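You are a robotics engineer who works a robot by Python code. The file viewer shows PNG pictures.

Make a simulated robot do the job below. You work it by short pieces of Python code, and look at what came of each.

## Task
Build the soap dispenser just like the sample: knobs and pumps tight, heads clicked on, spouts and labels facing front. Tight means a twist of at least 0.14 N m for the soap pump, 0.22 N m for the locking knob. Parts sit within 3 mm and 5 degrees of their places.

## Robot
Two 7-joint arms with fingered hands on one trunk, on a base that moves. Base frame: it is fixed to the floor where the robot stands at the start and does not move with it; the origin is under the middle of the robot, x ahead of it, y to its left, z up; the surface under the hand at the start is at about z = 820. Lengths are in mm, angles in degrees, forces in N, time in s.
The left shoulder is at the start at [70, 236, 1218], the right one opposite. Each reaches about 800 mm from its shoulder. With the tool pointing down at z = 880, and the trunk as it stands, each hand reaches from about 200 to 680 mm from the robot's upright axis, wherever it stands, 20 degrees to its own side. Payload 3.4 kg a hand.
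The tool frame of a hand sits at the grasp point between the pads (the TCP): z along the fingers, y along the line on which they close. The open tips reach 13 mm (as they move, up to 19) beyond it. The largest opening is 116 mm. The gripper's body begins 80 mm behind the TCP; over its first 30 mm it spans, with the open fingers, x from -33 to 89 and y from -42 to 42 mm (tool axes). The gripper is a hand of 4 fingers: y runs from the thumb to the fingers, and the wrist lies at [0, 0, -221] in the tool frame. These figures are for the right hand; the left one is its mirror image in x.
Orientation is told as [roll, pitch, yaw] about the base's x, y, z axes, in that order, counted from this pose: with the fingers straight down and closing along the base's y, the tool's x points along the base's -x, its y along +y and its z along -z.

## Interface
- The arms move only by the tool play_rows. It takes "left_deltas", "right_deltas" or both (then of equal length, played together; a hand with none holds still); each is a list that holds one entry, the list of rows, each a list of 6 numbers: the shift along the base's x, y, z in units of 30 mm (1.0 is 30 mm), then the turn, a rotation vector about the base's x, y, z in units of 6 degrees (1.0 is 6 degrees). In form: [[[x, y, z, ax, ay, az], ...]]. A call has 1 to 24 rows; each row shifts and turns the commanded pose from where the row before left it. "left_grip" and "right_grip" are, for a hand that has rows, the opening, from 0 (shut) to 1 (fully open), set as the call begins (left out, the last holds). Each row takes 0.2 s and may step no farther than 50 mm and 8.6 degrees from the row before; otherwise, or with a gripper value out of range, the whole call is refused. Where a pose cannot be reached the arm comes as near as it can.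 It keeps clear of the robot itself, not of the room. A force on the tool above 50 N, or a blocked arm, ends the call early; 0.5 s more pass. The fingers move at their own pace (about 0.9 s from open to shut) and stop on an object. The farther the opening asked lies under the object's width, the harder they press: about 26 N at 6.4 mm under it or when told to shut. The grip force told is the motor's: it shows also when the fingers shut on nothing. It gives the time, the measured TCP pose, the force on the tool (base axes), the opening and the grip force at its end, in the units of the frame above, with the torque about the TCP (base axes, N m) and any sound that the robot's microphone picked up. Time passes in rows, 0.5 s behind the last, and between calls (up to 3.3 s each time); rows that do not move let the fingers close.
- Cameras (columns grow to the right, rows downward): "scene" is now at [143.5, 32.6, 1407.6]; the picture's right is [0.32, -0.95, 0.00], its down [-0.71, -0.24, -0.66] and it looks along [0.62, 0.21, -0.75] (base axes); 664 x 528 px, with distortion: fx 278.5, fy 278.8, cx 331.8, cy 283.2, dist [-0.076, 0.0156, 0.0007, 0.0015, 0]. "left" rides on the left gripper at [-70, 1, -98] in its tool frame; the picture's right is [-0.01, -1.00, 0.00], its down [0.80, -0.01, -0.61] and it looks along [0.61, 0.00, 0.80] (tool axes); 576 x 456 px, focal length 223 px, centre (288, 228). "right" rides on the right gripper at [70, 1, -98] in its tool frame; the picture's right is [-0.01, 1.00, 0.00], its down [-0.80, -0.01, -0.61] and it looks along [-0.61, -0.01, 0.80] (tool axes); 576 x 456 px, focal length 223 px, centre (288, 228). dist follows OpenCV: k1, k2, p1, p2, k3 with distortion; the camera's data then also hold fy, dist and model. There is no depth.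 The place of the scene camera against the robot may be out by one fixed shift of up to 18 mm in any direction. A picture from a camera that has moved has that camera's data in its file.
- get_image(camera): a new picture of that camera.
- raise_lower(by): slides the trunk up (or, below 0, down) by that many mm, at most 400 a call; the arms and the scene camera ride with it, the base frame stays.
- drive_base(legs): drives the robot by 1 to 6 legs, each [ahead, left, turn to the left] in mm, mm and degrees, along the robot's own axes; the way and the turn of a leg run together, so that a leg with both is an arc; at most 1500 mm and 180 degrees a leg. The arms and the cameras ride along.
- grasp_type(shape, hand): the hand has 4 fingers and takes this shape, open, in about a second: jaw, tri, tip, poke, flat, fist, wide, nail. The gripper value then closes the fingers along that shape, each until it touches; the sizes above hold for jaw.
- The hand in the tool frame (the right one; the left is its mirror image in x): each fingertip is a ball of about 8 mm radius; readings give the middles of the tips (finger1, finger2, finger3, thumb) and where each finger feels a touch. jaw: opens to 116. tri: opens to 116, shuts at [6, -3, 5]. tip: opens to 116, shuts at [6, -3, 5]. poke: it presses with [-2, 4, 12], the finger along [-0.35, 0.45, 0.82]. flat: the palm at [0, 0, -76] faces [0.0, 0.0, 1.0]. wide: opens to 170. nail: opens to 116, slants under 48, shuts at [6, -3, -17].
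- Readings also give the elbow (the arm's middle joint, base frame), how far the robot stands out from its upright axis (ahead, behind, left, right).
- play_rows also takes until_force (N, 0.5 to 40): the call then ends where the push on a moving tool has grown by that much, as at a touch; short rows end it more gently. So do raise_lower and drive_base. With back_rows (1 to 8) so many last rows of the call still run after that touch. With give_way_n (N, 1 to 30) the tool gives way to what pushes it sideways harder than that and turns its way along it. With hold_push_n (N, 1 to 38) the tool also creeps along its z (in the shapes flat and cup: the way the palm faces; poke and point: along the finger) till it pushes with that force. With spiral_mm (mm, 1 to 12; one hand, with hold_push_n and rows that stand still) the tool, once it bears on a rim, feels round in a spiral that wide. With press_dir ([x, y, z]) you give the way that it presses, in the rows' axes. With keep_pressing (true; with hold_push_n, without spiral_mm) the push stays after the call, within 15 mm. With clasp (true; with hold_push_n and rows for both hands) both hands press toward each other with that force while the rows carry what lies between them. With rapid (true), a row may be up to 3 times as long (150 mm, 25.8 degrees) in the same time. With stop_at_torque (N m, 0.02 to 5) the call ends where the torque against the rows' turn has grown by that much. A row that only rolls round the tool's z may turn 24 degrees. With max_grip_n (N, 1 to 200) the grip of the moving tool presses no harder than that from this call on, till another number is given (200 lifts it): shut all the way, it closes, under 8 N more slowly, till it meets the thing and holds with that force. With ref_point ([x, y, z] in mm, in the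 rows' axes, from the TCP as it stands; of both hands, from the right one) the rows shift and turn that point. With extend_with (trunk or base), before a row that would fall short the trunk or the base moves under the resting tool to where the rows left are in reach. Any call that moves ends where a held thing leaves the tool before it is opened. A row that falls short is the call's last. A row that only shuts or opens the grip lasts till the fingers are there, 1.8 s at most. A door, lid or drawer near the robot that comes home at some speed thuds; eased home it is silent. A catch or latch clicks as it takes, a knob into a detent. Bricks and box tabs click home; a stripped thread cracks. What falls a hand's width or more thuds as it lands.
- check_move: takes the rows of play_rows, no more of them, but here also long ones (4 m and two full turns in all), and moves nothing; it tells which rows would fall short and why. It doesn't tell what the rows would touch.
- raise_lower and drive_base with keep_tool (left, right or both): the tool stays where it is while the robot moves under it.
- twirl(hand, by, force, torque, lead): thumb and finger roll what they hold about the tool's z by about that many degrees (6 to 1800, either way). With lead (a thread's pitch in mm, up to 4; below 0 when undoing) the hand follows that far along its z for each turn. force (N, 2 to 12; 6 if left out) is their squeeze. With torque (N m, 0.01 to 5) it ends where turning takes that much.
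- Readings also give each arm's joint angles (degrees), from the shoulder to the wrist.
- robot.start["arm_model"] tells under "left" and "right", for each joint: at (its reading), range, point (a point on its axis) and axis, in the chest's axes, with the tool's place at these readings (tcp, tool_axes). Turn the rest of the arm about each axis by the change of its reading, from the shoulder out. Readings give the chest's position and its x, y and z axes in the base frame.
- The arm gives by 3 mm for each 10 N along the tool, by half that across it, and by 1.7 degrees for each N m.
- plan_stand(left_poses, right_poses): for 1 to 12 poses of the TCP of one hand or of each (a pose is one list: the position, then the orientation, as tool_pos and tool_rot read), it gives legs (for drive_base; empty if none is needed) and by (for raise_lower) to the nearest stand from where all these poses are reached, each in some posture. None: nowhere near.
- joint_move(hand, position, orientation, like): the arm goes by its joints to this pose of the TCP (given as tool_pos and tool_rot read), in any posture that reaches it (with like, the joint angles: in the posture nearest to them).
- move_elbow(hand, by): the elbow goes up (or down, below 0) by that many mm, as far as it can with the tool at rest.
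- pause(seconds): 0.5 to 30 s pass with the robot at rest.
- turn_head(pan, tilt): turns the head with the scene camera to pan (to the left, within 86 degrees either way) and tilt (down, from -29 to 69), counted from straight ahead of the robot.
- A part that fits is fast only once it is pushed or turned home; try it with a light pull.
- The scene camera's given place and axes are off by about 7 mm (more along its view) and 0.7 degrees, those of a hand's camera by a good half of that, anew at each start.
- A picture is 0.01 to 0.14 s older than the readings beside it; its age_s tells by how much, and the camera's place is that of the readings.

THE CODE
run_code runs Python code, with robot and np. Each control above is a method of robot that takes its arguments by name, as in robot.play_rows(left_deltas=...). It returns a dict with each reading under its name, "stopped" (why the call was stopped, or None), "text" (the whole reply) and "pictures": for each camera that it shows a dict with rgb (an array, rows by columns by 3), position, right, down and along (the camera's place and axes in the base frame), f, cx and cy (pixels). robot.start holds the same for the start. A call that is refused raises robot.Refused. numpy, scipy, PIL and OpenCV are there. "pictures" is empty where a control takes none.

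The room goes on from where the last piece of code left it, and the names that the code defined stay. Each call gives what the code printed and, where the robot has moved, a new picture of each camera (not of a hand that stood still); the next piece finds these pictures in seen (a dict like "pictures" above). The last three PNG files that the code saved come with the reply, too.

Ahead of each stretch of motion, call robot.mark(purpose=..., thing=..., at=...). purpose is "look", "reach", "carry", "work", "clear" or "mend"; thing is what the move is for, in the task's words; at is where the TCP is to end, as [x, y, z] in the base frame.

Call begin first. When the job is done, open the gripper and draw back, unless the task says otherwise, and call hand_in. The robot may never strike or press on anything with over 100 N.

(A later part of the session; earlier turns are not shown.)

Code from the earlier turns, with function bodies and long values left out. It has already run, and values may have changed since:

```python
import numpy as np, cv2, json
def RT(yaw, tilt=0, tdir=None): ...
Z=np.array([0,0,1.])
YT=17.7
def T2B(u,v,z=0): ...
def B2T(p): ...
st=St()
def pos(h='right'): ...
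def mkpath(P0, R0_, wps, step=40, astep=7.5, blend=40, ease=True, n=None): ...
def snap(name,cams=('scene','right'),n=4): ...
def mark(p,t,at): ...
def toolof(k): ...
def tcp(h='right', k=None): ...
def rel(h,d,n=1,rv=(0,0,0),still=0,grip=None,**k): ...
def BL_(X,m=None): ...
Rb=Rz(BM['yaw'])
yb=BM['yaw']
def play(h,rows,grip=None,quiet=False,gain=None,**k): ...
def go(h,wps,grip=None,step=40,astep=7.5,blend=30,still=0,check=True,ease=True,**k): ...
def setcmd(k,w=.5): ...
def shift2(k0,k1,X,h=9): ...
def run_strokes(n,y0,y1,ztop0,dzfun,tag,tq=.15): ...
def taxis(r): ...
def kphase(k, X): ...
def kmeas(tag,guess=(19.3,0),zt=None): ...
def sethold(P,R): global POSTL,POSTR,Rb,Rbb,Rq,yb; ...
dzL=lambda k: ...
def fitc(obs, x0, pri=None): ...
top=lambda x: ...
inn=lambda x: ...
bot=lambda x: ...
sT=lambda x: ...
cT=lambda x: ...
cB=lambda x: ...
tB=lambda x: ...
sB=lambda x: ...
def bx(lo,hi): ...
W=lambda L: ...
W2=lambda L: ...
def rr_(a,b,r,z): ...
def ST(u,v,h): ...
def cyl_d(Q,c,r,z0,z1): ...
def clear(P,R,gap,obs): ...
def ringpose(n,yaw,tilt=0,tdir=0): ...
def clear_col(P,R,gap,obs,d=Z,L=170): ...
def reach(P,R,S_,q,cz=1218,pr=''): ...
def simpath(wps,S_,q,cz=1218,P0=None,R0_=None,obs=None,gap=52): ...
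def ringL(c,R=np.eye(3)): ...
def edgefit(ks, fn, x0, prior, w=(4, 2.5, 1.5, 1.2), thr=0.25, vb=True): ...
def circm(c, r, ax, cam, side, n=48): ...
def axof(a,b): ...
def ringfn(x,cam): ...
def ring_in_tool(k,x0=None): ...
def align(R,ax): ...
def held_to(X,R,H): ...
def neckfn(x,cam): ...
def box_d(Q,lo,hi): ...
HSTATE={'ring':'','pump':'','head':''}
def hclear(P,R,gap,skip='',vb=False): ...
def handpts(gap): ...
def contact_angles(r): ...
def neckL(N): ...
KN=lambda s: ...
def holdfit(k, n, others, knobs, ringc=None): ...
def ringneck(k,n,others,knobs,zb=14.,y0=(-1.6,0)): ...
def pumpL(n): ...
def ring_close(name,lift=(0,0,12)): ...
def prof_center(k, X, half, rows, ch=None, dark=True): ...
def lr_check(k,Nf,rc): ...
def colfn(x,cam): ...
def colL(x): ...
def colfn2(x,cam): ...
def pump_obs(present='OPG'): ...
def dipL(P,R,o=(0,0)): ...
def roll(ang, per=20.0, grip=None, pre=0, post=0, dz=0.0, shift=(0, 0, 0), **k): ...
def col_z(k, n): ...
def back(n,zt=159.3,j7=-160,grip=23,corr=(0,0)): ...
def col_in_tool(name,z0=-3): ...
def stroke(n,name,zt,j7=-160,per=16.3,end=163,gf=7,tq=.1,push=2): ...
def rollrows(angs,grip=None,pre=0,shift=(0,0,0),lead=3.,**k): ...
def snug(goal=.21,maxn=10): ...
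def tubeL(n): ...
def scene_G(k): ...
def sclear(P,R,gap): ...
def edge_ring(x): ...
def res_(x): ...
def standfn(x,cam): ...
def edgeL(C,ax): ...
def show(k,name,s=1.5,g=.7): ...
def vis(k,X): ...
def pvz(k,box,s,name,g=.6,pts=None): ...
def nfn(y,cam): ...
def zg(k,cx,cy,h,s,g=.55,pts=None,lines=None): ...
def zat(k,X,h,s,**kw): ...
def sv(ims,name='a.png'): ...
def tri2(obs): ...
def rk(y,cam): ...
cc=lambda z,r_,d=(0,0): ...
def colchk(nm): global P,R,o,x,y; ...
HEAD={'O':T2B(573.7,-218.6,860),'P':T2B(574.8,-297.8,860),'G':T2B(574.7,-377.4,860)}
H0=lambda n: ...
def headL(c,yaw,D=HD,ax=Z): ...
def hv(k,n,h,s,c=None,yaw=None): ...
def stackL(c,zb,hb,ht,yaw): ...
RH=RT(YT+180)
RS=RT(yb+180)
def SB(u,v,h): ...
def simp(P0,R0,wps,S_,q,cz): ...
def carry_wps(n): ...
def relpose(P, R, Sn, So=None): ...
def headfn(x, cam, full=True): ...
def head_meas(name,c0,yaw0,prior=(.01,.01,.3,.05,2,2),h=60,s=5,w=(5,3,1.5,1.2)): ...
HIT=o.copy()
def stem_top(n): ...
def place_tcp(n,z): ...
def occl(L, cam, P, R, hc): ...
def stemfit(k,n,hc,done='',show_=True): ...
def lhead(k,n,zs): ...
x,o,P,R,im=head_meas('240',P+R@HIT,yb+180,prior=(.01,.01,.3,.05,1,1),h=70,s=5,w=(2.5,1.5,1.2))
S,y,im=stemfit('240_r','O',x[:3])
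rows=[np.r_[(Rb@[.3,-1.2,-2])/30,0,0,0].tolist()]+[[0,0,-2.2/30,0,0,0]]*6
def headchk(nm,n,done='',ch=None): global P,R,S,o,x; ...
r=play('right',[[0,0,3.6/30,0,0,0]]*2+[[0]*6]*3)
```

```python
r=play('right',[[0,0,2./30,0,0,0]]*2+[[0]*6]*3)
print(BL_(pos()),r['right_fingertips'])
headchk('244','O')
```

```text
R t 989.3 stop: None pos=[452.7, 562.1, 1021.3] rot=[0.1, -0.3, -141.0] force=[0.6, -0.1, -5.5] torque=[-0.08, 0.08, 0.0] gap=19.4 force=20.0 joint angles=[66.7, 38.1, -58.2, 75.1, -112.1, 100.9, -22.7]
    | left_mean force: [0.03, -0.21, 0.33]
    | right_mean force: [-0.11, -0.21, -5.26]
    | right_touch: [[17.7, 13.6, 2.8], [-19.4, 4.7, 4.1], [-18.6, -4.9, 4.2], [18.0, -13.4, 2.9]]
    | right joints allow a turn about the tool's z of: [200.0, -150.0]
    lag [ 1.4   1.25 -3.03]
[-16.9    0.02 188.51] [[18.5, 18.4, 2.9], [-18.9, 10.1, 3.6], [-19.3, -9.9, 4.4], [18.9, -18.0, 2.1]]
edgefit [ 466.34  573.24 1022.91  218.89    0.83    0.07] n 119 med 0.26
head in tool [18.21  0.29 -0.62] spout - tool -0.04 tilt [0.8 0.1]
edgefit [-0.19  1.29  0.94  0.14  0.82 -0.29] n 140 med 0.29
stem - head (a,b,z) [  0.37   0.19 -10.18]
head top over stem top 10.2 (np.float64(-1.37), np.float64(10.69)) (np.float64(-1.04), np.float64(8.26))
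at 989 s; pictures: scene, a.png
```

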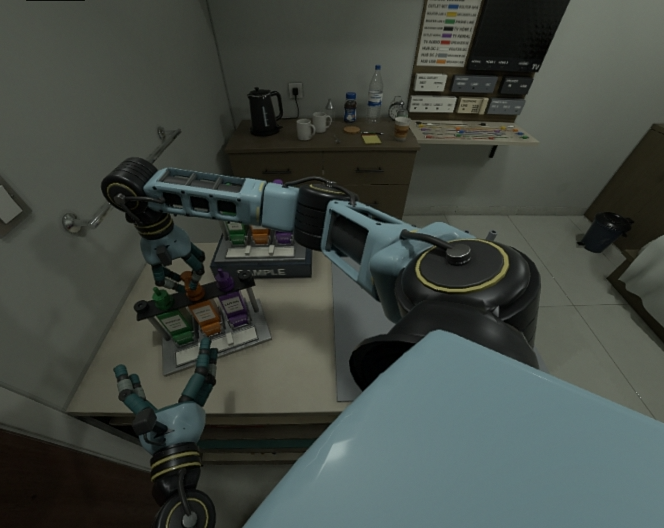

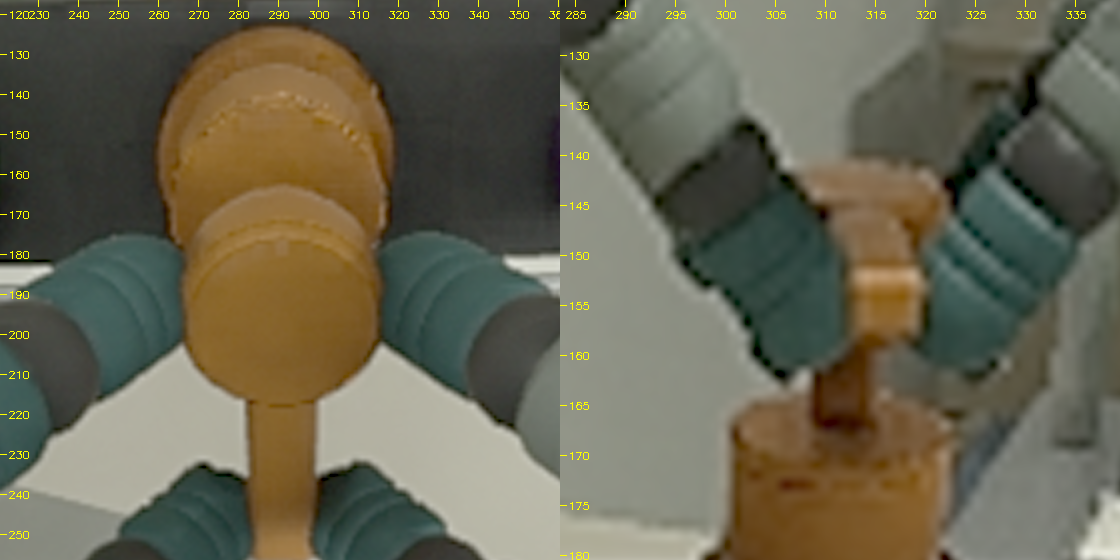

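```python
mark('clear','orange head',pos()+Z*45)
r=play('right',[[0,0,-2.5/30,0,0,0],[0]*6],grip=40/116)
assert not r.get('right_touch'),r.get('right_touch')
HSTATE['head']='O'
st.cmd=tcp();P0,R0=st.cmd
n='P';h=HEAD[n]+T2B(-19,0,0)
mark('reach','purple head',h)
wps=[(P0+Z*48,R0),(T2B(668,220,1066),RT(yb+174)),(T2B(705,20,1005),RT(yb+165)),(T2B(655,-190,945),RH),(h+Z*45,RH),(h+Z*26,RH)]
path=mkpath(P0,R0,wps,step=44,blend=22)
print(len(path),[hclear(P,R,40,'O' if i<1 else '') for i,(P,R) in enumerate(path[:8])])
r=go('right',wps,step=44,blend=22)
snap('245',cams=('right','left'))
x,o,P,R,im=head_meas('245',HEAD[n],YT+180,prior=(.01,.01,.3,.05,20,20));print(B2T(x[:3]))
sv([im,zg('245_l',345,140,60,5,g=.7)])
```

```text
R t 990.3 stop: None pos=[452.2, 560.3, 1022.6] rot=[0.0, -0.2, -141.0] force=[-0.2, -0.7, -0.6] torque=[0.01, 0.0, -0.04] gap=41.8 force=0.0 joint angles=[66.5, 38.2, -58.2, 75.3, -112.3, 100.7, -22.5]
    | right joints allow a turn about the tool's z of: [200.0, -150.0]
    lag [ 0.56  0.41 -0.26]
20 [(np.float64(35.6), 'stemG'), (np.float64(23.6), 'headO'), (np.float64(35.7), 'headO'), (np.float64(40.0), 'stemP'), (np.float64(65.7), 'stemP'), (np.float64(83.2), 'knob-1'), (np.float64(101.7), 'knob-1'), (np.float64(131.3), 'knob-1')]
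R t 995.4 stop: None pos=[622.0, -115.8, 886.8] rot=[0.0, 0.2, -162.0] force=[0.6, 0.8, -0.1] torque=[-0.02, 0.0, -0.02] gap=40.0 force=0.1 joint angles=[52.8, 138.1, -129.2, 103.6, -55.7, 25.7, -98.9]
    | right joints allow a turn about the tool's z of: [360.0, -80.0]
    lag [ 1.21 -1.11  1.05]
edgefit [ 635.77 -109.47  857.93  198.21   -0.      0.  ] n 121 med 0.25
head in tool [16.44 -1.33 29.43] spout - tool 0.17 tilt [-0.  0.]
[ 572.39 -297.58  857.93]
at 995 s; pictures: scene, right, a.png
```

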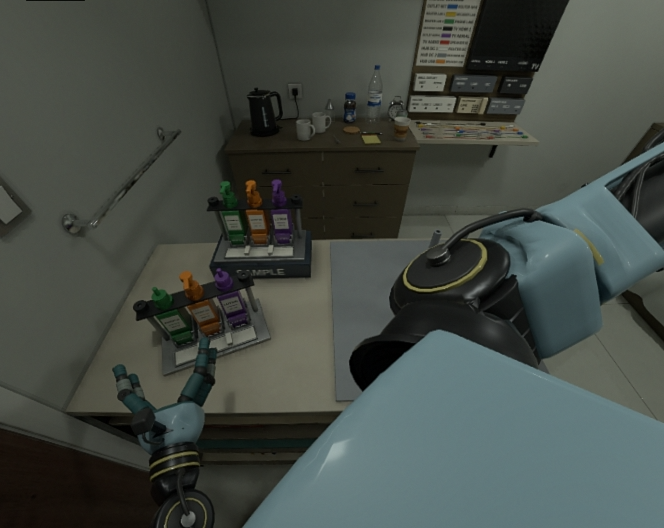

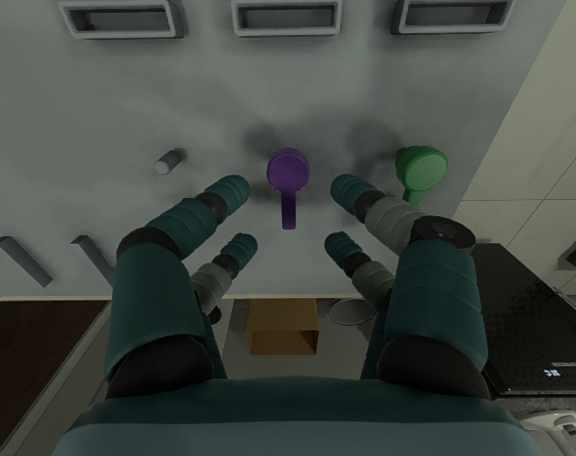

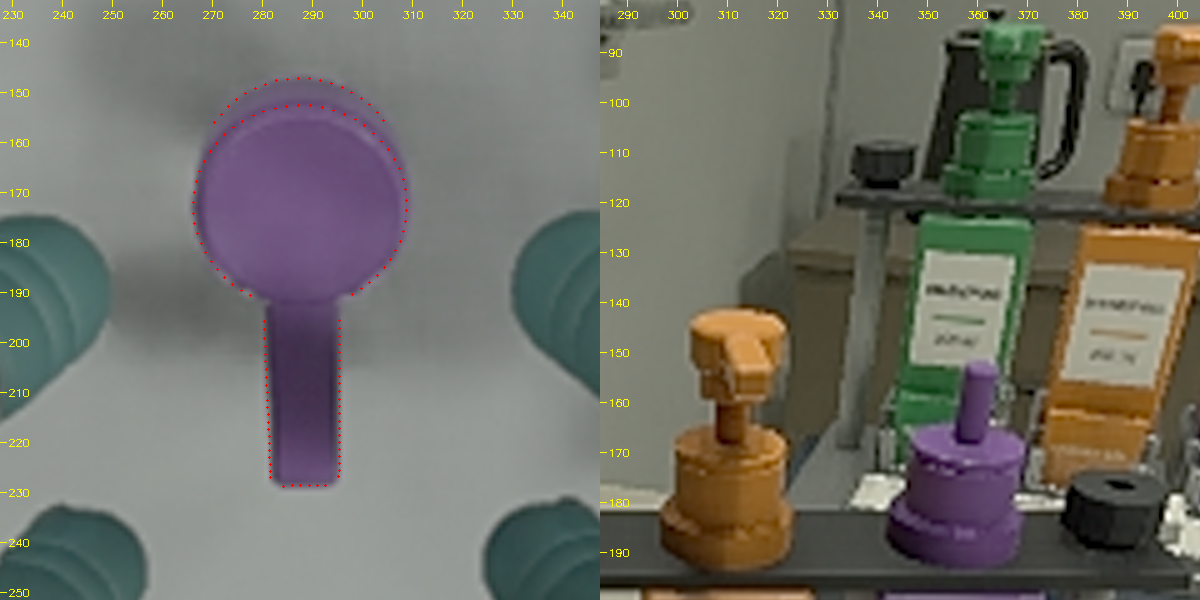

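```python
x,o,P,R,im=head_meas('245',np.r_[x[:2],860],YT+180,prior=(.01,.01,20,.05,20,20));print(B2T(x[:3]))
setcmd('245_r',.6)
tg=np.r_[x[:2],860.7]-RH@[18.7,0,0]
r=go('right',[(tg+Z*13,RH),(tg,RH)],grip=34/116,step=9,blend=5)
snap('246',cams=('right',))
x,o,P,R,im=head_meas('246',x[:3],x[3],prior=(.01,.01,.3,.05,20,20),h=70,s=5);print(B2T(x[:3]),r['right_fingertips']);sv([im])
```

```text
edgefit [ 636.55 -109.35  860.    197.98   -0.     -0.  ] n 121 med 0.32
head in tool [17.23 -1.21 27.36] spout - tool -0.06 tilt [-0. -0.]
[ 573.17 -297.7   860.  ]
R t 996.6 stop: None pos=[619.9, -116.3, 862.6] rot=[-0.1, 0.2, -162.0] force=[-0.2, -0.5, 0.4] torque=[-0.03, 0.01, 0.03] gap=33.2 force=0.1 joint angles=[56.5, 134.4, -133.9, 100.7, -55.7, 22.9, -98.8]
    | right joints allow a turn about the tool's z of: [360.0, -80.0]
    lag [ 0.94 -0.86  2.09]
edgefit [ 636.05 -108.82  860.08  198.27   -0.     -0.  ] n 120 med 0.14
head in tool [17.83 -1.21  3.  ] spout - tool 0.31 tilt [-0. -0.]
[ 572.85 -297.05  860.08] [[18.1, 23.5, 5.3], [-19.2, 23.5, 4.8], [-19.5, -24.5, 4.8], [18.4, -25.3, 4.9]]
at 997 s; pictures: scene, right, a.png
```

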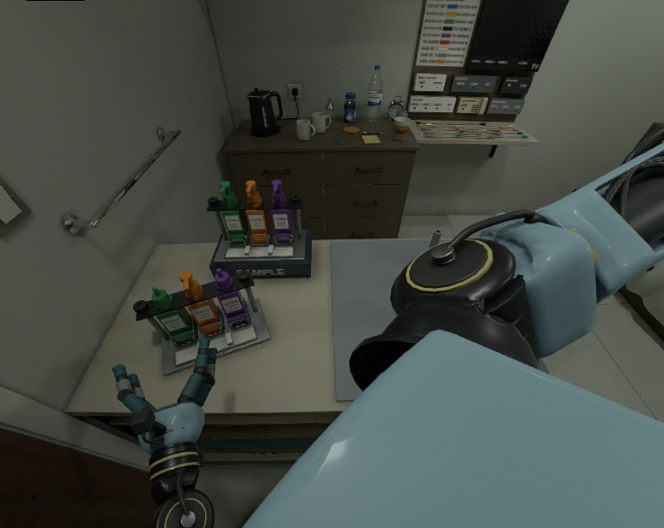

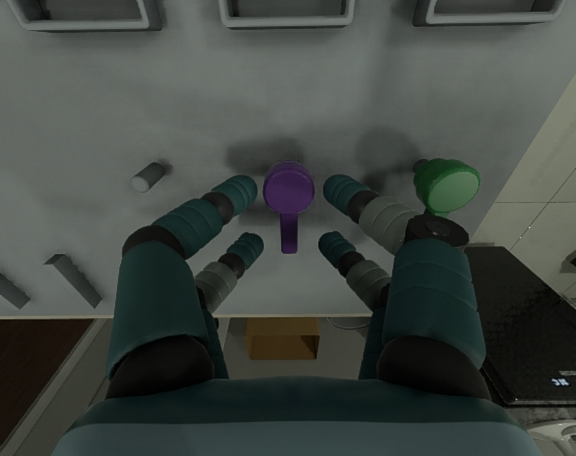

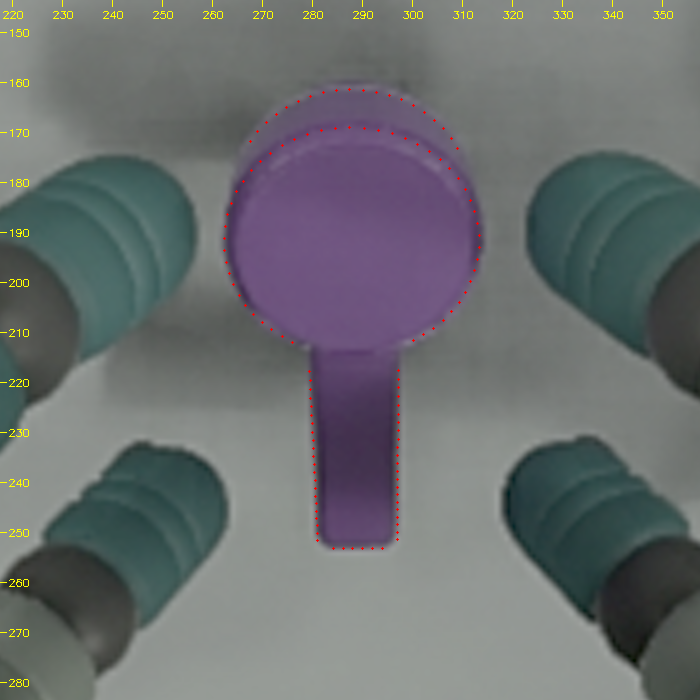

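```python
d=R@[-.5,-1.0,2.2]
r=rel('right',d,n=1)
snap('247',cams=('right',),n=2)
x,o,P,R,im=head_meas('247',x[:3],x[3],prior=(.01,.01,.3,.05,20,20),h=70,s=5)
assert abs(o[0]-18.5)<1.6 and abs(o[1])<1.5 and abs(o[2]-.2)<2
d=R@[0,0,float(np.clip(o[2]-.2,-1,1))*.6]
r=play('right',[np.r_[d/30,0,0,0].tolist()]+[[0]*6]*5,grip=0,max_grip_n=7)
print(r['right_fingertips'])
snap('248',cams=('right',))
x,o,P,R,im=head_meas('248',x[:3],x[3],prior=(.01,.01,.3,.05,1,1),h=70,s=5,w=(2.5,1.5,1.2));print(B2T(x[:3]));sv([im])
```

```text
R t 997.4 stop: None pos=[619.7, -114.0, 858.7] rot=[0.0, 0.2, -162.0] force=[-0.2, -0.7, 0.7] torque=[0.01, 0.0, 0.02] gap=33.3 force=0.1 joint angles=[56.3, 133.7, -134.3, 100.9, -55.9, 22.1, -98.2]
    | right joints allow a turn about the tool's z of: [360.0, -80.0]
    lag [ 0.39 -0.25 -0.85]
edgefit [ 635.97 -110.27  858.28  198.04   -0.     -0.  ] n 120 med 0.19
head in tool [19.04  0.63 -0.16] spout - tool 0.05 tilt [-0. -0.]
R t 999.1 stop: None pos=[619.8, -114.3, 858.6] rot=[0.0, 0.2, -162.0] force=[0.5, -1.5, -1.3] torque=[0.02, 0.01, 0.0] gap=16.8 force=6.9 joint angles=[56.3, 133.7, -134.3, 100.9, -55.9, 22.1, -98.2]
    | left_mean force: [-0.17, -0.04, 0.02]
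    | right_mean force: [0.11, -0.69, -0.1]
    | right_touch: [[20.1, 12.4, 5.5], [-18.4, 4.1, 4.9], [-18.8, -5.5, 4.8], [19.1, -12.5, 3.4]]
    | right joints allow a turn about the tool's z of: [360.0, -80.0]
    lag [ 0.32 -0.46 -0.88]
[[19.2, 18.7, 4.5], [-18.9, 9.4, 4.3], [-18.8, -11.0, 4.1], [17.2, -19.0, 4.0]]
edgefit [ 635.9  -109.53  858.99  198.53   -0.14   -0.  ] n 122 med 0.20
head in tool [19.28 -0.38 -0.97] spout - tool 0.54 tilt [-0.1 -0. ]
[ 572.5  -297.68  858.99]
at 999 s; pictures: scene, right, a.png
```

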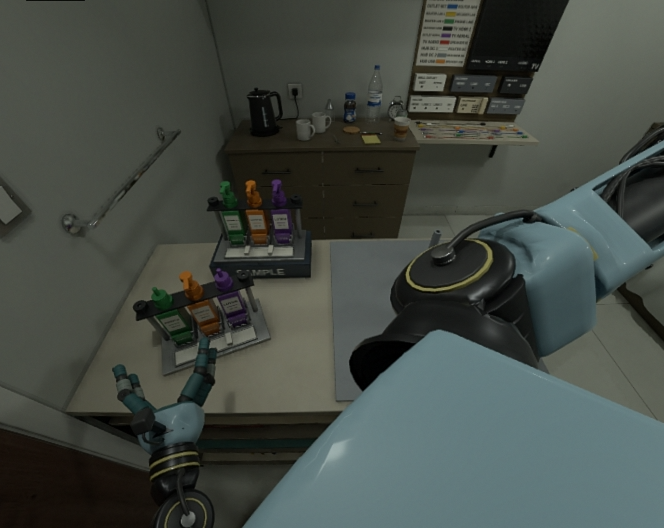

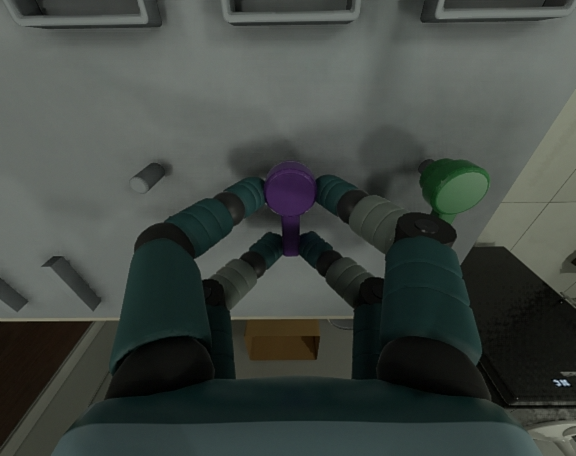

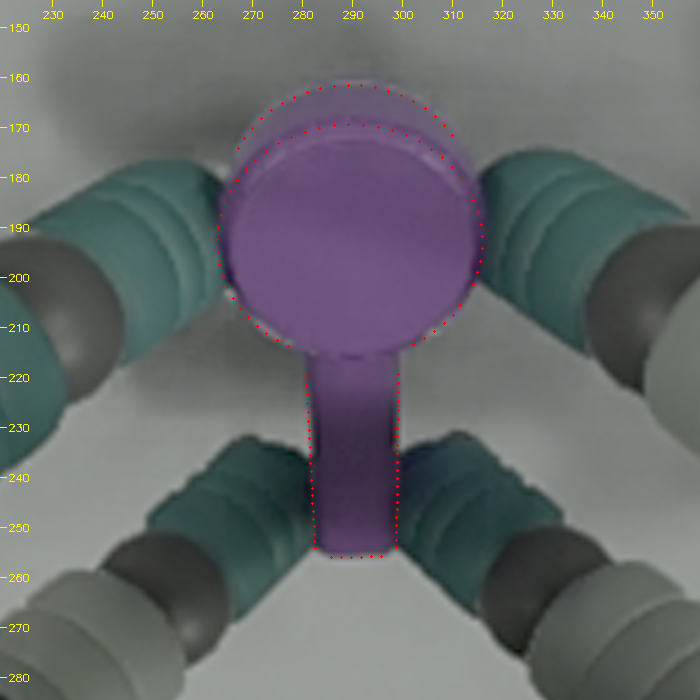

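```python
HIT=o.copy()
mark('carry','purple head',place_tcp('P',1022))
P0,R0=st.cmd
r=go('right',[(P0+Z*28,RH)],step=11)
assert len([t for t in r['right_touch'] if t])>=3
wps=[(P0+Z*45,RH),(T2B(655,-190,945),RH),(T2B(705,20,1005),RT(yb+165)),(T2B(672,200,1062),RT(yb+176)),(place_tcp('P',1062)+Rb@[0,-18,0],RS),(place_tcp('P',1040),RS)]
path=mkpath(*st.cmd,wps,step=33,blend=22);print(len(path),[BL_(P).round().tolist() for P,R in path[-5:]])
r=go('right',wps,step=33,blend=22)
print(r['right_fingertips'])
headchk('249','P','O')
```

```text
R t 1000.4 stop: None pos=[619.9, -115.2, 886.4] rot=[0.0, 0.2, -162.0] force=[-1.1, 0.3, 0.2] torque=[0.02, 0.02, -0.02] gap=16.7 force=6.8 joint angles=[52.3, 137.9, -129.3, 104.1, -55.6, 25.0, -98.7]
    | right_touch: [[19.7, 13.0, 4.7], [-19.1, 4.7, 5.3], [-19.2, -4.8, 4.4], [19.5, -12.8, 3.2]]
    | right joints allow a turn about the tool's z of: [360.0, -80.0]
    lag [ 0.61  0.16 -0.5 ]
24 [[-23.0, -172.0, 229.0], [-21.0, -140.0, 229.0], [-20.0, -109.0, 229.0], [-19.0, -80.0, 218.0], [-19.0, -71.0, 207.0]]
R t 1005.8 stop: None pos=[496.6, 505.1, 1040.0] rot=[0.0, -0.3, -141.0] force=[0.5, -0.1, -0.2] torque=[-0.04, -0.02, 0.02] gap=18.8 force=4.3 joint angles=[-53.5, 138.3, 32.0, 87.6, -58.6, 63.3, -28.2]
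    | right_touch: [[20.3, 13.4, 3.9], [-18.4, 4.8, 5.4], [-17.9, -4.9, 4.2], [20.3, -12.6, 4.4]]
    | right joints allow a turn about the tool's z of: [200.0, -150.0]
    lag [ 1.17  0.4  -0.05]
[[18.5, 18.5, 3.9], [-18.8, 11.3, 4.6], [-18.8, -11.0, 4.1], [17.2, -19.0, 4.0]]
edgefit [ 513.12  520.96 1041.58  219.11   -0.08   -0.19] n 117 med 0.24
head in tool [21.08  0.01 -1.78] spout - tool 0.01 tilt [-0.1 -0.2]
edgefit [ 1.2   0.33  1.63  0.17 -0.58 -0.04] n 125 med 0.21
stem - head (a,b,z) [ -3.01   0.18 -28.17]
head top over stem top 28.2 (np.float64(-1.78), np.float64(10.51)) (np.float64(-1.16), np.float64(6.51))
at 1006 s; pictures: scene, right, a.png
```

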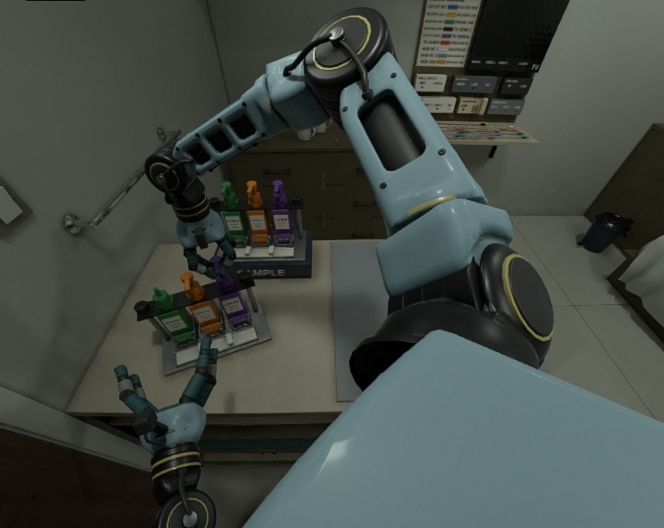

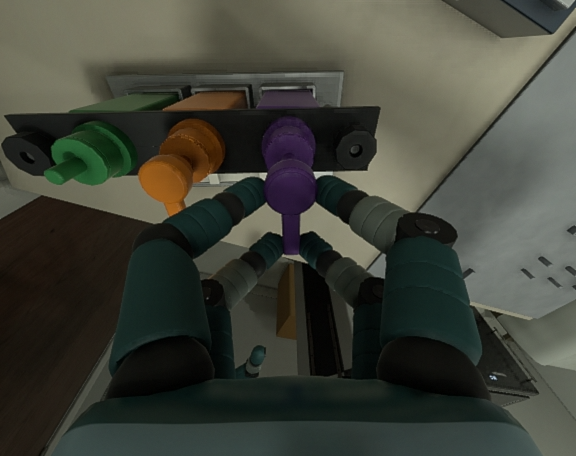

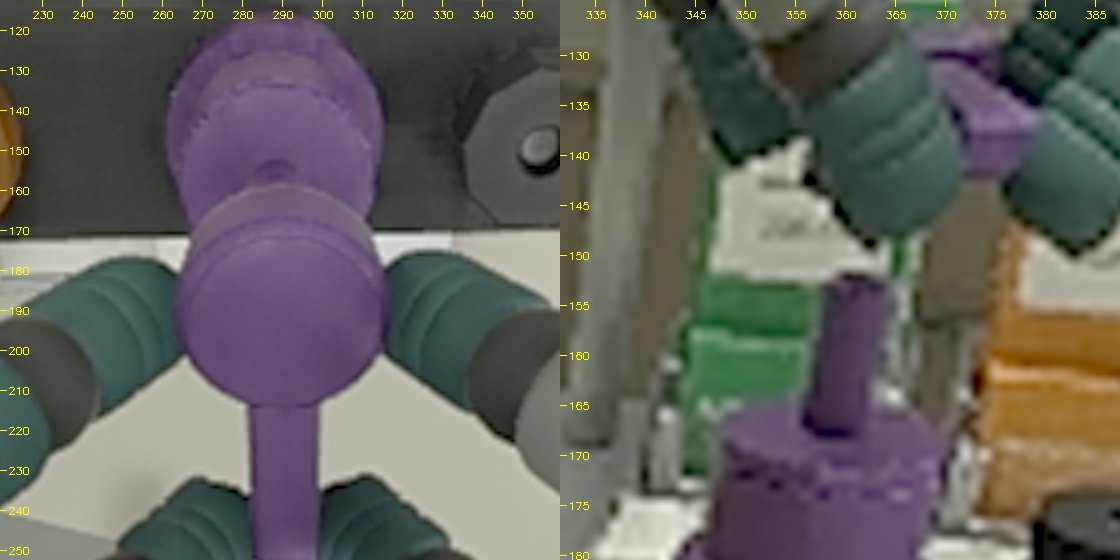

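```python
HIT=o.copy()
d=(S-x[:3])*[1,1,0]
r=rel('right',d-Z*4.5,n=2)
headchk('250','P','O')
```

```text
R t 1007.3 stop: None pos=[493.6, 504.6, 1035.4] rot=[0.1, 0.1, -140.9] force=[-0.1, 0.6, 0.0] torque=[-0.02, 0.04, 0.01] gap=18.7 force=4.5 joint angles=[-53.0, 138.1, 31.4, 89.3, -59.3, 62.1, -27.0]
    | right_touch: [[19.3, 13.9, 4.0], [-18.9, 4.5, 3.4], [-20.0, -5.5, 4.1], [20.2, -12.8, 4.4]]
    | right joints allow a turn about the tool's z of: [200.0, -150.0]
    lag [0.03 0.19 0.01]
edgefit [ 509.54  517.89 1037.72  220.04    0.34    0.  ] n 118 med 0.17
head in tool [21.43 -0.08 -2.12] spout - tool 0.98 tilt [0.3 0. ]
edgefit [-0.52  0.33  1.04  0.15 -0.47  0.01] n 128 med 0.28
stem - head (a,b,z) [  0.08   0.34 -24.89]
head top over stem top 24.9 (np.float64(-1.7), np.float64(9.8)) (np.float64(-2.59), np.float64(7.56))
at 1007 s; pictures: scene, right, a.png
```

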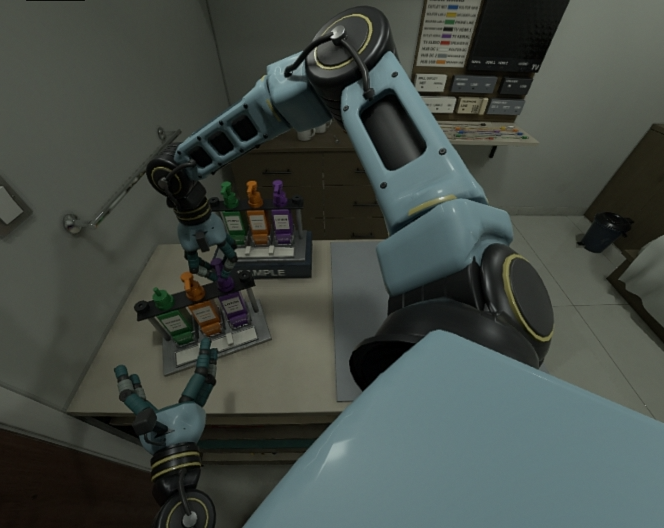

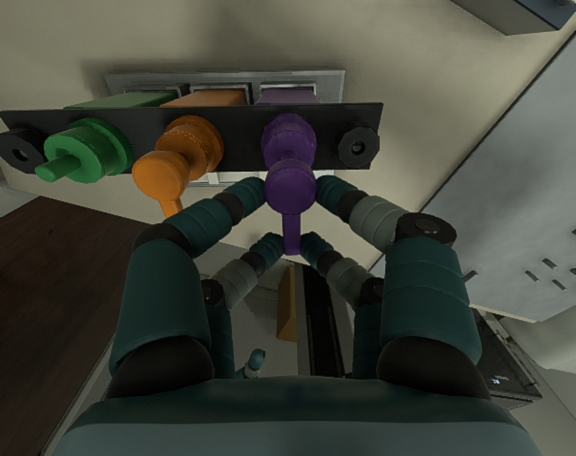

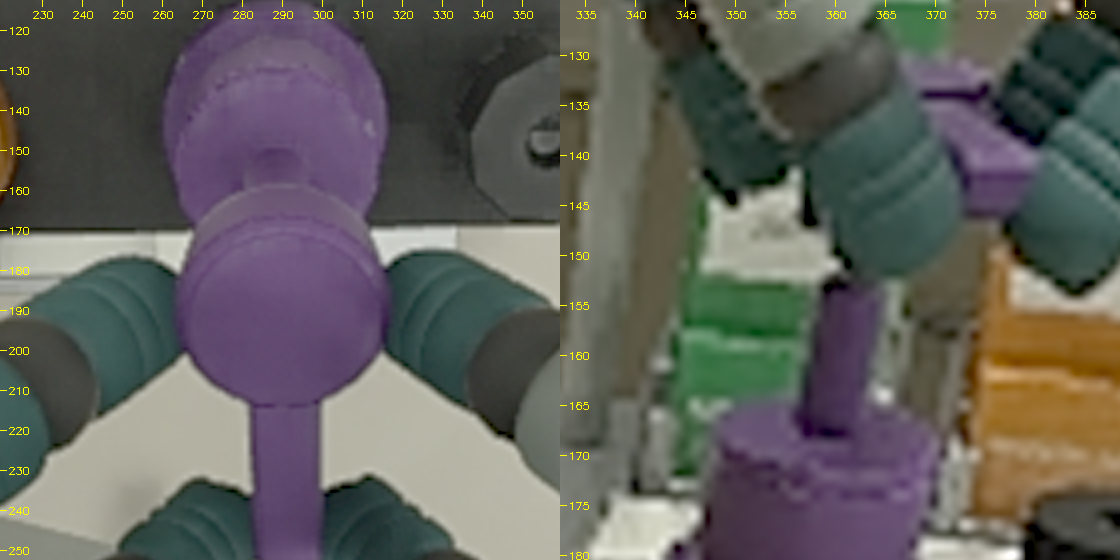

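```python
rows=[np.r_[(Rb@[0,.3,-2.2])/30,0,0,0].tolist()]+[[0,0,-2.2/30,0,0,0]]*6
r=play('right',rows,until_force=3)
print(BL_(pos()),r['right_fingertips'])
headchk('251','P','O')
```

```text
R t 1009.1 stop: stopped in row 7 (right hand): the force on the tool changed by as much as was asked; the commanded pose now lies on the row's line, as far along as the tool got pos=[493.6, 504.5, 1026.1] rot=[0.1, 0.2, -140.9] force=[2.4, 0.1, 1.5] torque=[-0.01, -0.03, -0.06] gap=18.2 force=6.2 joint angles=[-54.3, 138.6, 31.2, 89.0, -59.6, 60.8, -26.7]
    | right_touch: [[20.1, 12.5, 3.8], [-19.2, 4.9, 5.1], [-18.2, -4.5, 4.4], [20.4, -12.8, 3.4]]
    | right joints allow a turn about the tool's z of: [200.0, -150.0]
    | stopped in row 7 (right hand): the force on the tool changed by as much as was asked; the commanded pose now lies on the row's line, as far along as the tool got
[-21.57 -70.47 193.31] [[18.5, 18.5, 3.9], [-19.2, 10.2, 4.5], [-19.0, -10.7, 5.2], [18.0, -16.8, 3.3]]
edgefit [ 508.28  518.36 1027.73  219.44   -1.44    0.33] n 119 med 0.17
head in tool [21.24 -0.3  -2.09] spout - tool 0.39 tilt [-1.4  0.3]
edgefit [-0.35  0.26  0.91  0.14 -0.85  0.4 ] n 116 med 0.27
stem - head (a,b,z) [  0.53  -0.5  -15.03]
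head top over stem top 15.0 (np.float64(-0.53), np.float64(10.47)) (np.float64(-0.58), np.float64(7.43))
at 1009 s; pictures: scene, right, a.png
```

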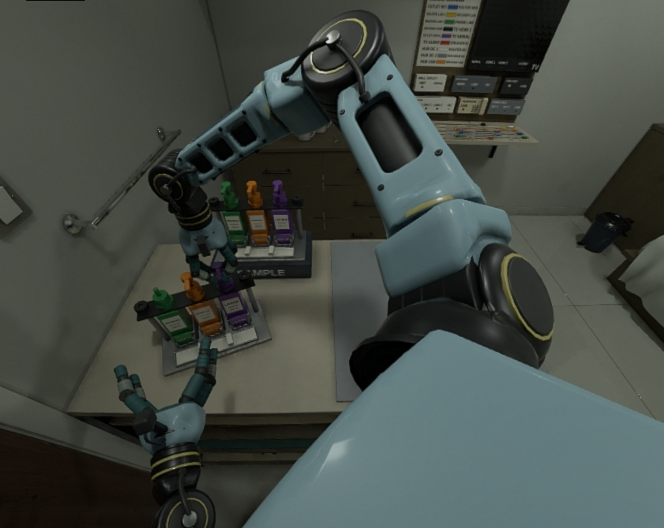

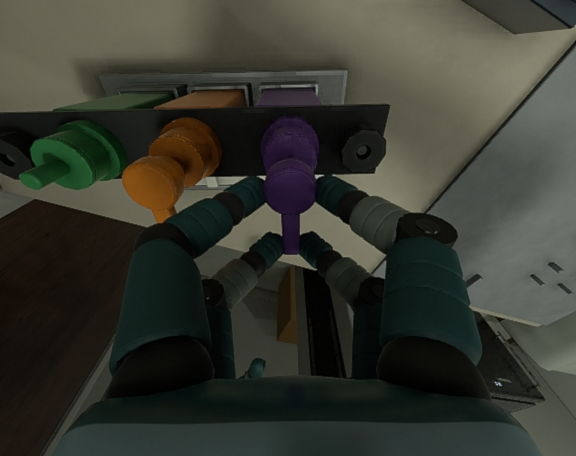

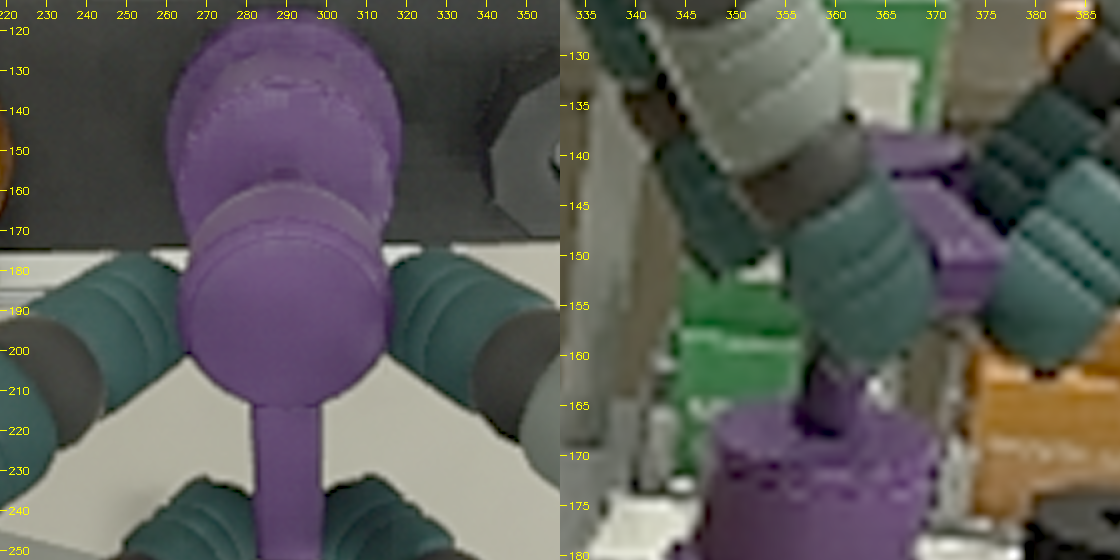

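```python
mark('work','purple head',pos()-Z*6)
r=play('right',[[0]*6]+[[0,0,-1.5/30,0,0,0]]*8,grip=0,max_grip_n=18,until_force=16)
print(BL_(pos()),r['right_fingertips'])
headchk('252','P','O')
```

```text
R t 1011.2 stop: None pos=[492.9, 505.4, 1018.2] rot=[-0.1, 0.3, -141.0] force=[0.5, -0.8, 8.0] torque=[0.06, -0.13, -0.02] gap=18.7 force=18.0 joint angles=[-55.5, 138.9, 31.0, 88.6, -59.9, 59.6, -26.7]
    | right_touch: [[19.4, 13.3, 5.0], [-18.6, 5.2, 4.0], [-18.7, -4.7, 4.0], [19.0, -12.7, 3.3]]
    | right joints allow a turn about the tool's z of: [200.0, -150.0]
    | heard: snap
    lag [-0.26  0.57  4.16]
[-21.54 -69.33 185.41] [[18.5, 18.5, 3.9], [-18.8, 9.9, 3.5], [-19.2, -10.0, 4.6], [17.9, -16.8, 3.5]]
edgefit [ 508.78  518.37 1021.96  219.62   -2.26   -1.21] n 119 med 0.21
head in tool [21.36  0.03 -3.98] spout - tool 0.67 tilt [-2.3 -1.2]
edgefit [-0.2   0.52  0.32  0.12  0.07  0.12] n 98 med 0.26
stem - head (a,b,z) [ 1.17 -0.21 -9.84]
head top over stem top 9.8 (np.float64(0.92), np.float64(5.16)) (np.float64(-2.36), np.float64(6.85))
at 1011 s; pictures: scene, right, a.png
```

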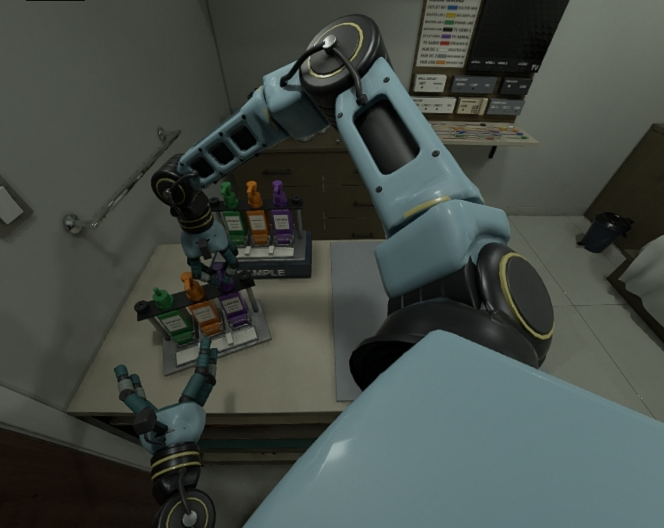

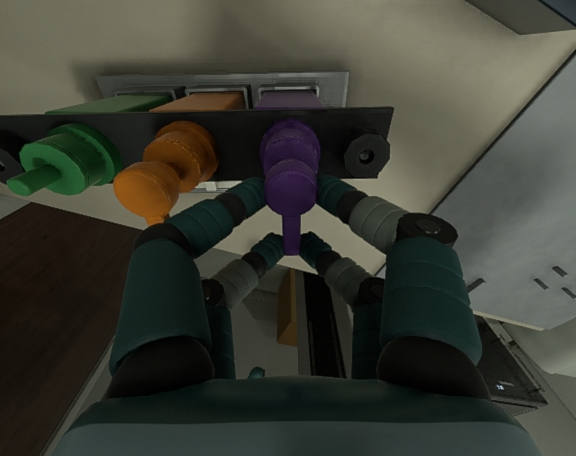

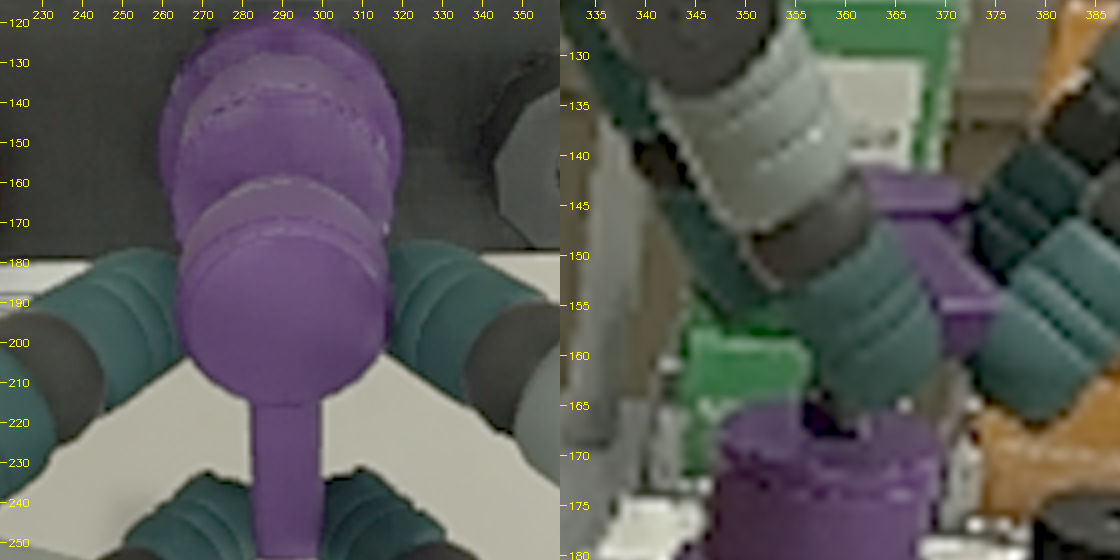

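```python
r=play('right',[[0,0,2.6/30,0,0,0]]*3+[[0]*6]*3)
print(BL_(pos()),r['right_fingertips'])
headchk('253','P','O')
```

```text
R t 1012.7 stop: None pos=[493.9, 504.4, 1020.5] rot=[0.2, -0.2, -141.1] force=[-0.7, 0.6, -6.4] torque=[-0.07, 0.12, 0.0] gap=18.4 force=18.5 joint angles=[-54.8, 138.5, 31.0, 88.9, -59.4, 60.3, -27.1]
    | left_mean force: [-0.05, -0.09, -0.33]
    | right_mean force: [-0.38, -0.05, -5.66]
    | right_touch: [[19.5, 11.3, 4.2], [-18.6, 4.4, 4.0], [-18.1, -5.4, 4.0], [19.1, -12.4, 3.2]]
    | right joints allow a turn about the tool's z of: [200.0, -150.0]
    lag [ 0.88  0.32 -0.64]
[-21.4  -70.73 187.71] [[19.2, 16.3, 4.5], [-18.8, 9.9, 3.5], [-19.2, -10.0, 4.6], [17.9, -17.8, 3.1]]
edgefit [ 510.04  519.24 1023.7   220.      0.07    0.53] n 118 med 0.16
head in tool [21.55 -0.24 -2.24] spout - tool 0.98 tilt [0.1 0.5]
edgefit [ 0.75  1.06  1.85  0.11 -0.4  -0.56] n 95 med 0.27
stem - head (a,b,z) [  0.14  -0.22 -10.07]
head top over stem top 10.1 (np.float64(1.31), np.float64(6.39)) (np.float64(-1.6), np.float64(6.15))
at 1013 s; pictures: scene, a.png
```

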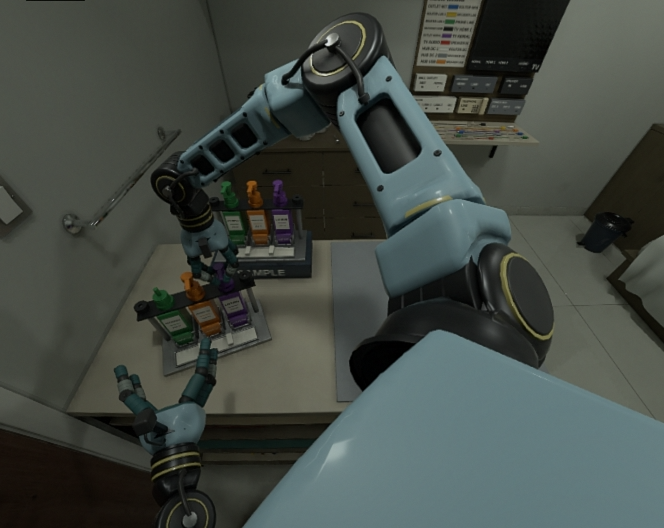

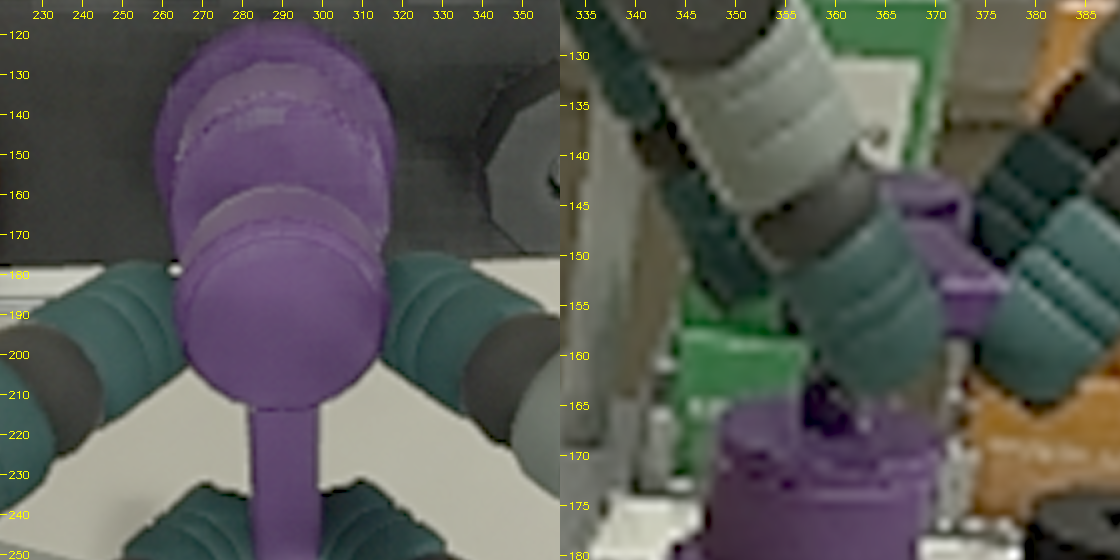

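```python
mark('clear','purple head',pos()+Z*45)
r=play('right',[[0,0,-2.3/30,0,0,0],[0]*6],grip=40/116)
assert not r.get('right_touch'),r.get('right_touch')
HSTATE['head']='OP'
st.cmd=tcp();P0,R0=st.cmd
n='G';h=HEAD[n]+T2B(-20.5,0,0)
mark('reach','green head',h)
wps=[(P0+Z*50,R0),(T2B(680,190,1064),RT(yb+174)),(T2B(710,20,1005),RT(yb+165)),(T2B(665,-210,945),RH),(h+Z*45,RH),(h+Z*26,RH)]
path=mkpath(P0,R0,wps,step=44,blend=22)
print(len(path),[hclear(P,R,40,'P' if i<1 else '') for i,(P,R) in enumerate(path[:6])],min(clear(P,R,40,pump_obs('')) for P,R in path))
r=go('right',wps,step=44,blend=22)
snap('254',cams=('right','left'))
x,o,P,R,im=head_meas('254',HEAD[n],YT+180,prior=(.01,.01,20,.05,20,20));print(B2T(x[:3]))
sv([im,zg('254_l',335,150,60,5,g=.7)])
```

```text
R t 1013.7 stop: None pos=[491.6, 505.2, 1021.4] rot=[0.0, 0.0, -141.0] force=[0.1, 0.4, 0.5] torque=[-0.03, 0.02, 0.02] gap=40.9 force=0.1 joint angles=[-55.0, 138.8, 31.0, 88.8, -59.5, 60.1, -26.9]
    | right joints allow a turn about the tool's z of: [200.0, -150.0]
    lag [-0.84  0.6   0.94]
20 [(np.float64(19.1), 'headO'), (np.float64(23.4), 'headP'), (np.float64(33.9), 'headP'), (np.float64(70.5), 'headP'), (np.float64(97.1), 'knob-1'), (np.float64(121.4), 'knob-1')] 86.28899189004568
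R t 1019.0 stop: None pos=[643.8, -192.6, 884.4] rot=[0.1, -0.2, -161.9] force=[0.2, 0.4, 0.7] torque=[0.01, -0.01, -0.01] gap=40.0 force=0.1 joint angles=[64.5, 139.1, -136.6, 85.1, -46.8, 35.2, -117.6]
    | right joints allow a turn about the tool's z of: [360.0, -60.0]
    lag [ 1.51 -0.74 -1.54]
edgefit [ 662.22 -184.73  860.    197.9    -0.     -0.  ] n 121 med 0.30
head in tool [18.8  -0.53 24.41] spout - tool -0.12 tilt [-0. -0.]
[ 574.71 -377.32  860.  ]
at 1019 s; pictures: scene, right, a.png
```

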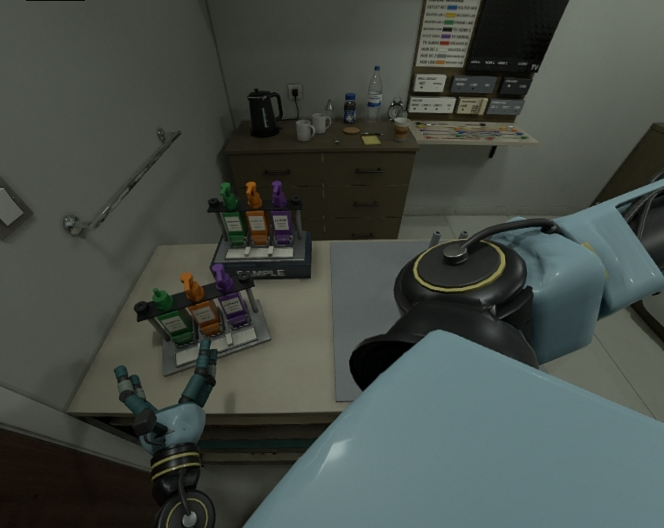

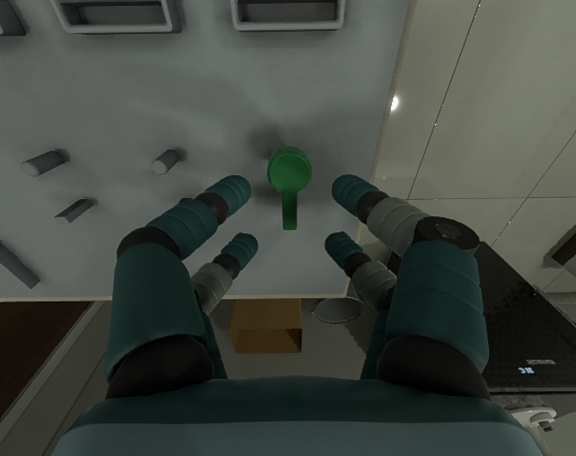

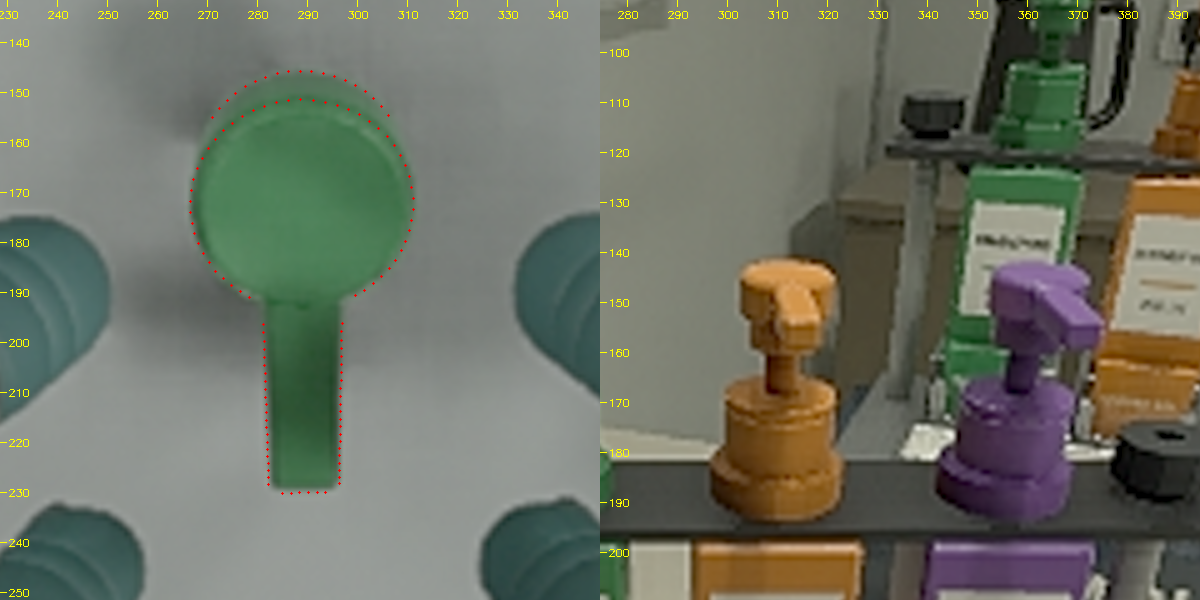

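```python
setcmd('254_r',.6)
tg=np.r_[x[:2],859.8]-RH@[18.6,0,0]
r=go('right',[(tg+Z*12,RH),(tg,RH)],grip=34/116,step=9,blend=5)
snap('255',cams=('right',))
x,o,P,R,im=head_meas('255',x[:3],x[3],prior=(.01,.01,.3,.05,20,20),h=70,s=5);print(B2T(x[:3]),r['right_fingertips']);sv([im])
```

```text
R t 1020.4 stop: None pos=[644.9, -190.5, 858.4] rot=[-0.1, 0.2, -162.0] force=[-0.2, -0.5, 0.1] torque=[0.01, -0.01, 0.01] gap=33.4 force=0.0 joint angles=[69.7, 136.9, -141.2, 81.8, -47.0, 33.3, -118.0]
    | right joints allow a turn about the tool's z of: [310.0, -60.0]
    lag [ 0.07 -0.1  -1.12]
edgefit [ 661.83 -184.92  860.18  198.07   -0.      0.  ] n 119 med 0.17
head in tool [18.44  0.19 -1.21] spout - tool 0.02 tilt [-0.  0.]
[ 574.28 -377.39  860.18] [[18.8, 25.1, 5.2], [-18.5, 25.0, 5.8], [-18.7, -25.5, 5.3], [18.6, -23.7, 3.9]]
at 1020 s; pictures: scene, right, a.png
```

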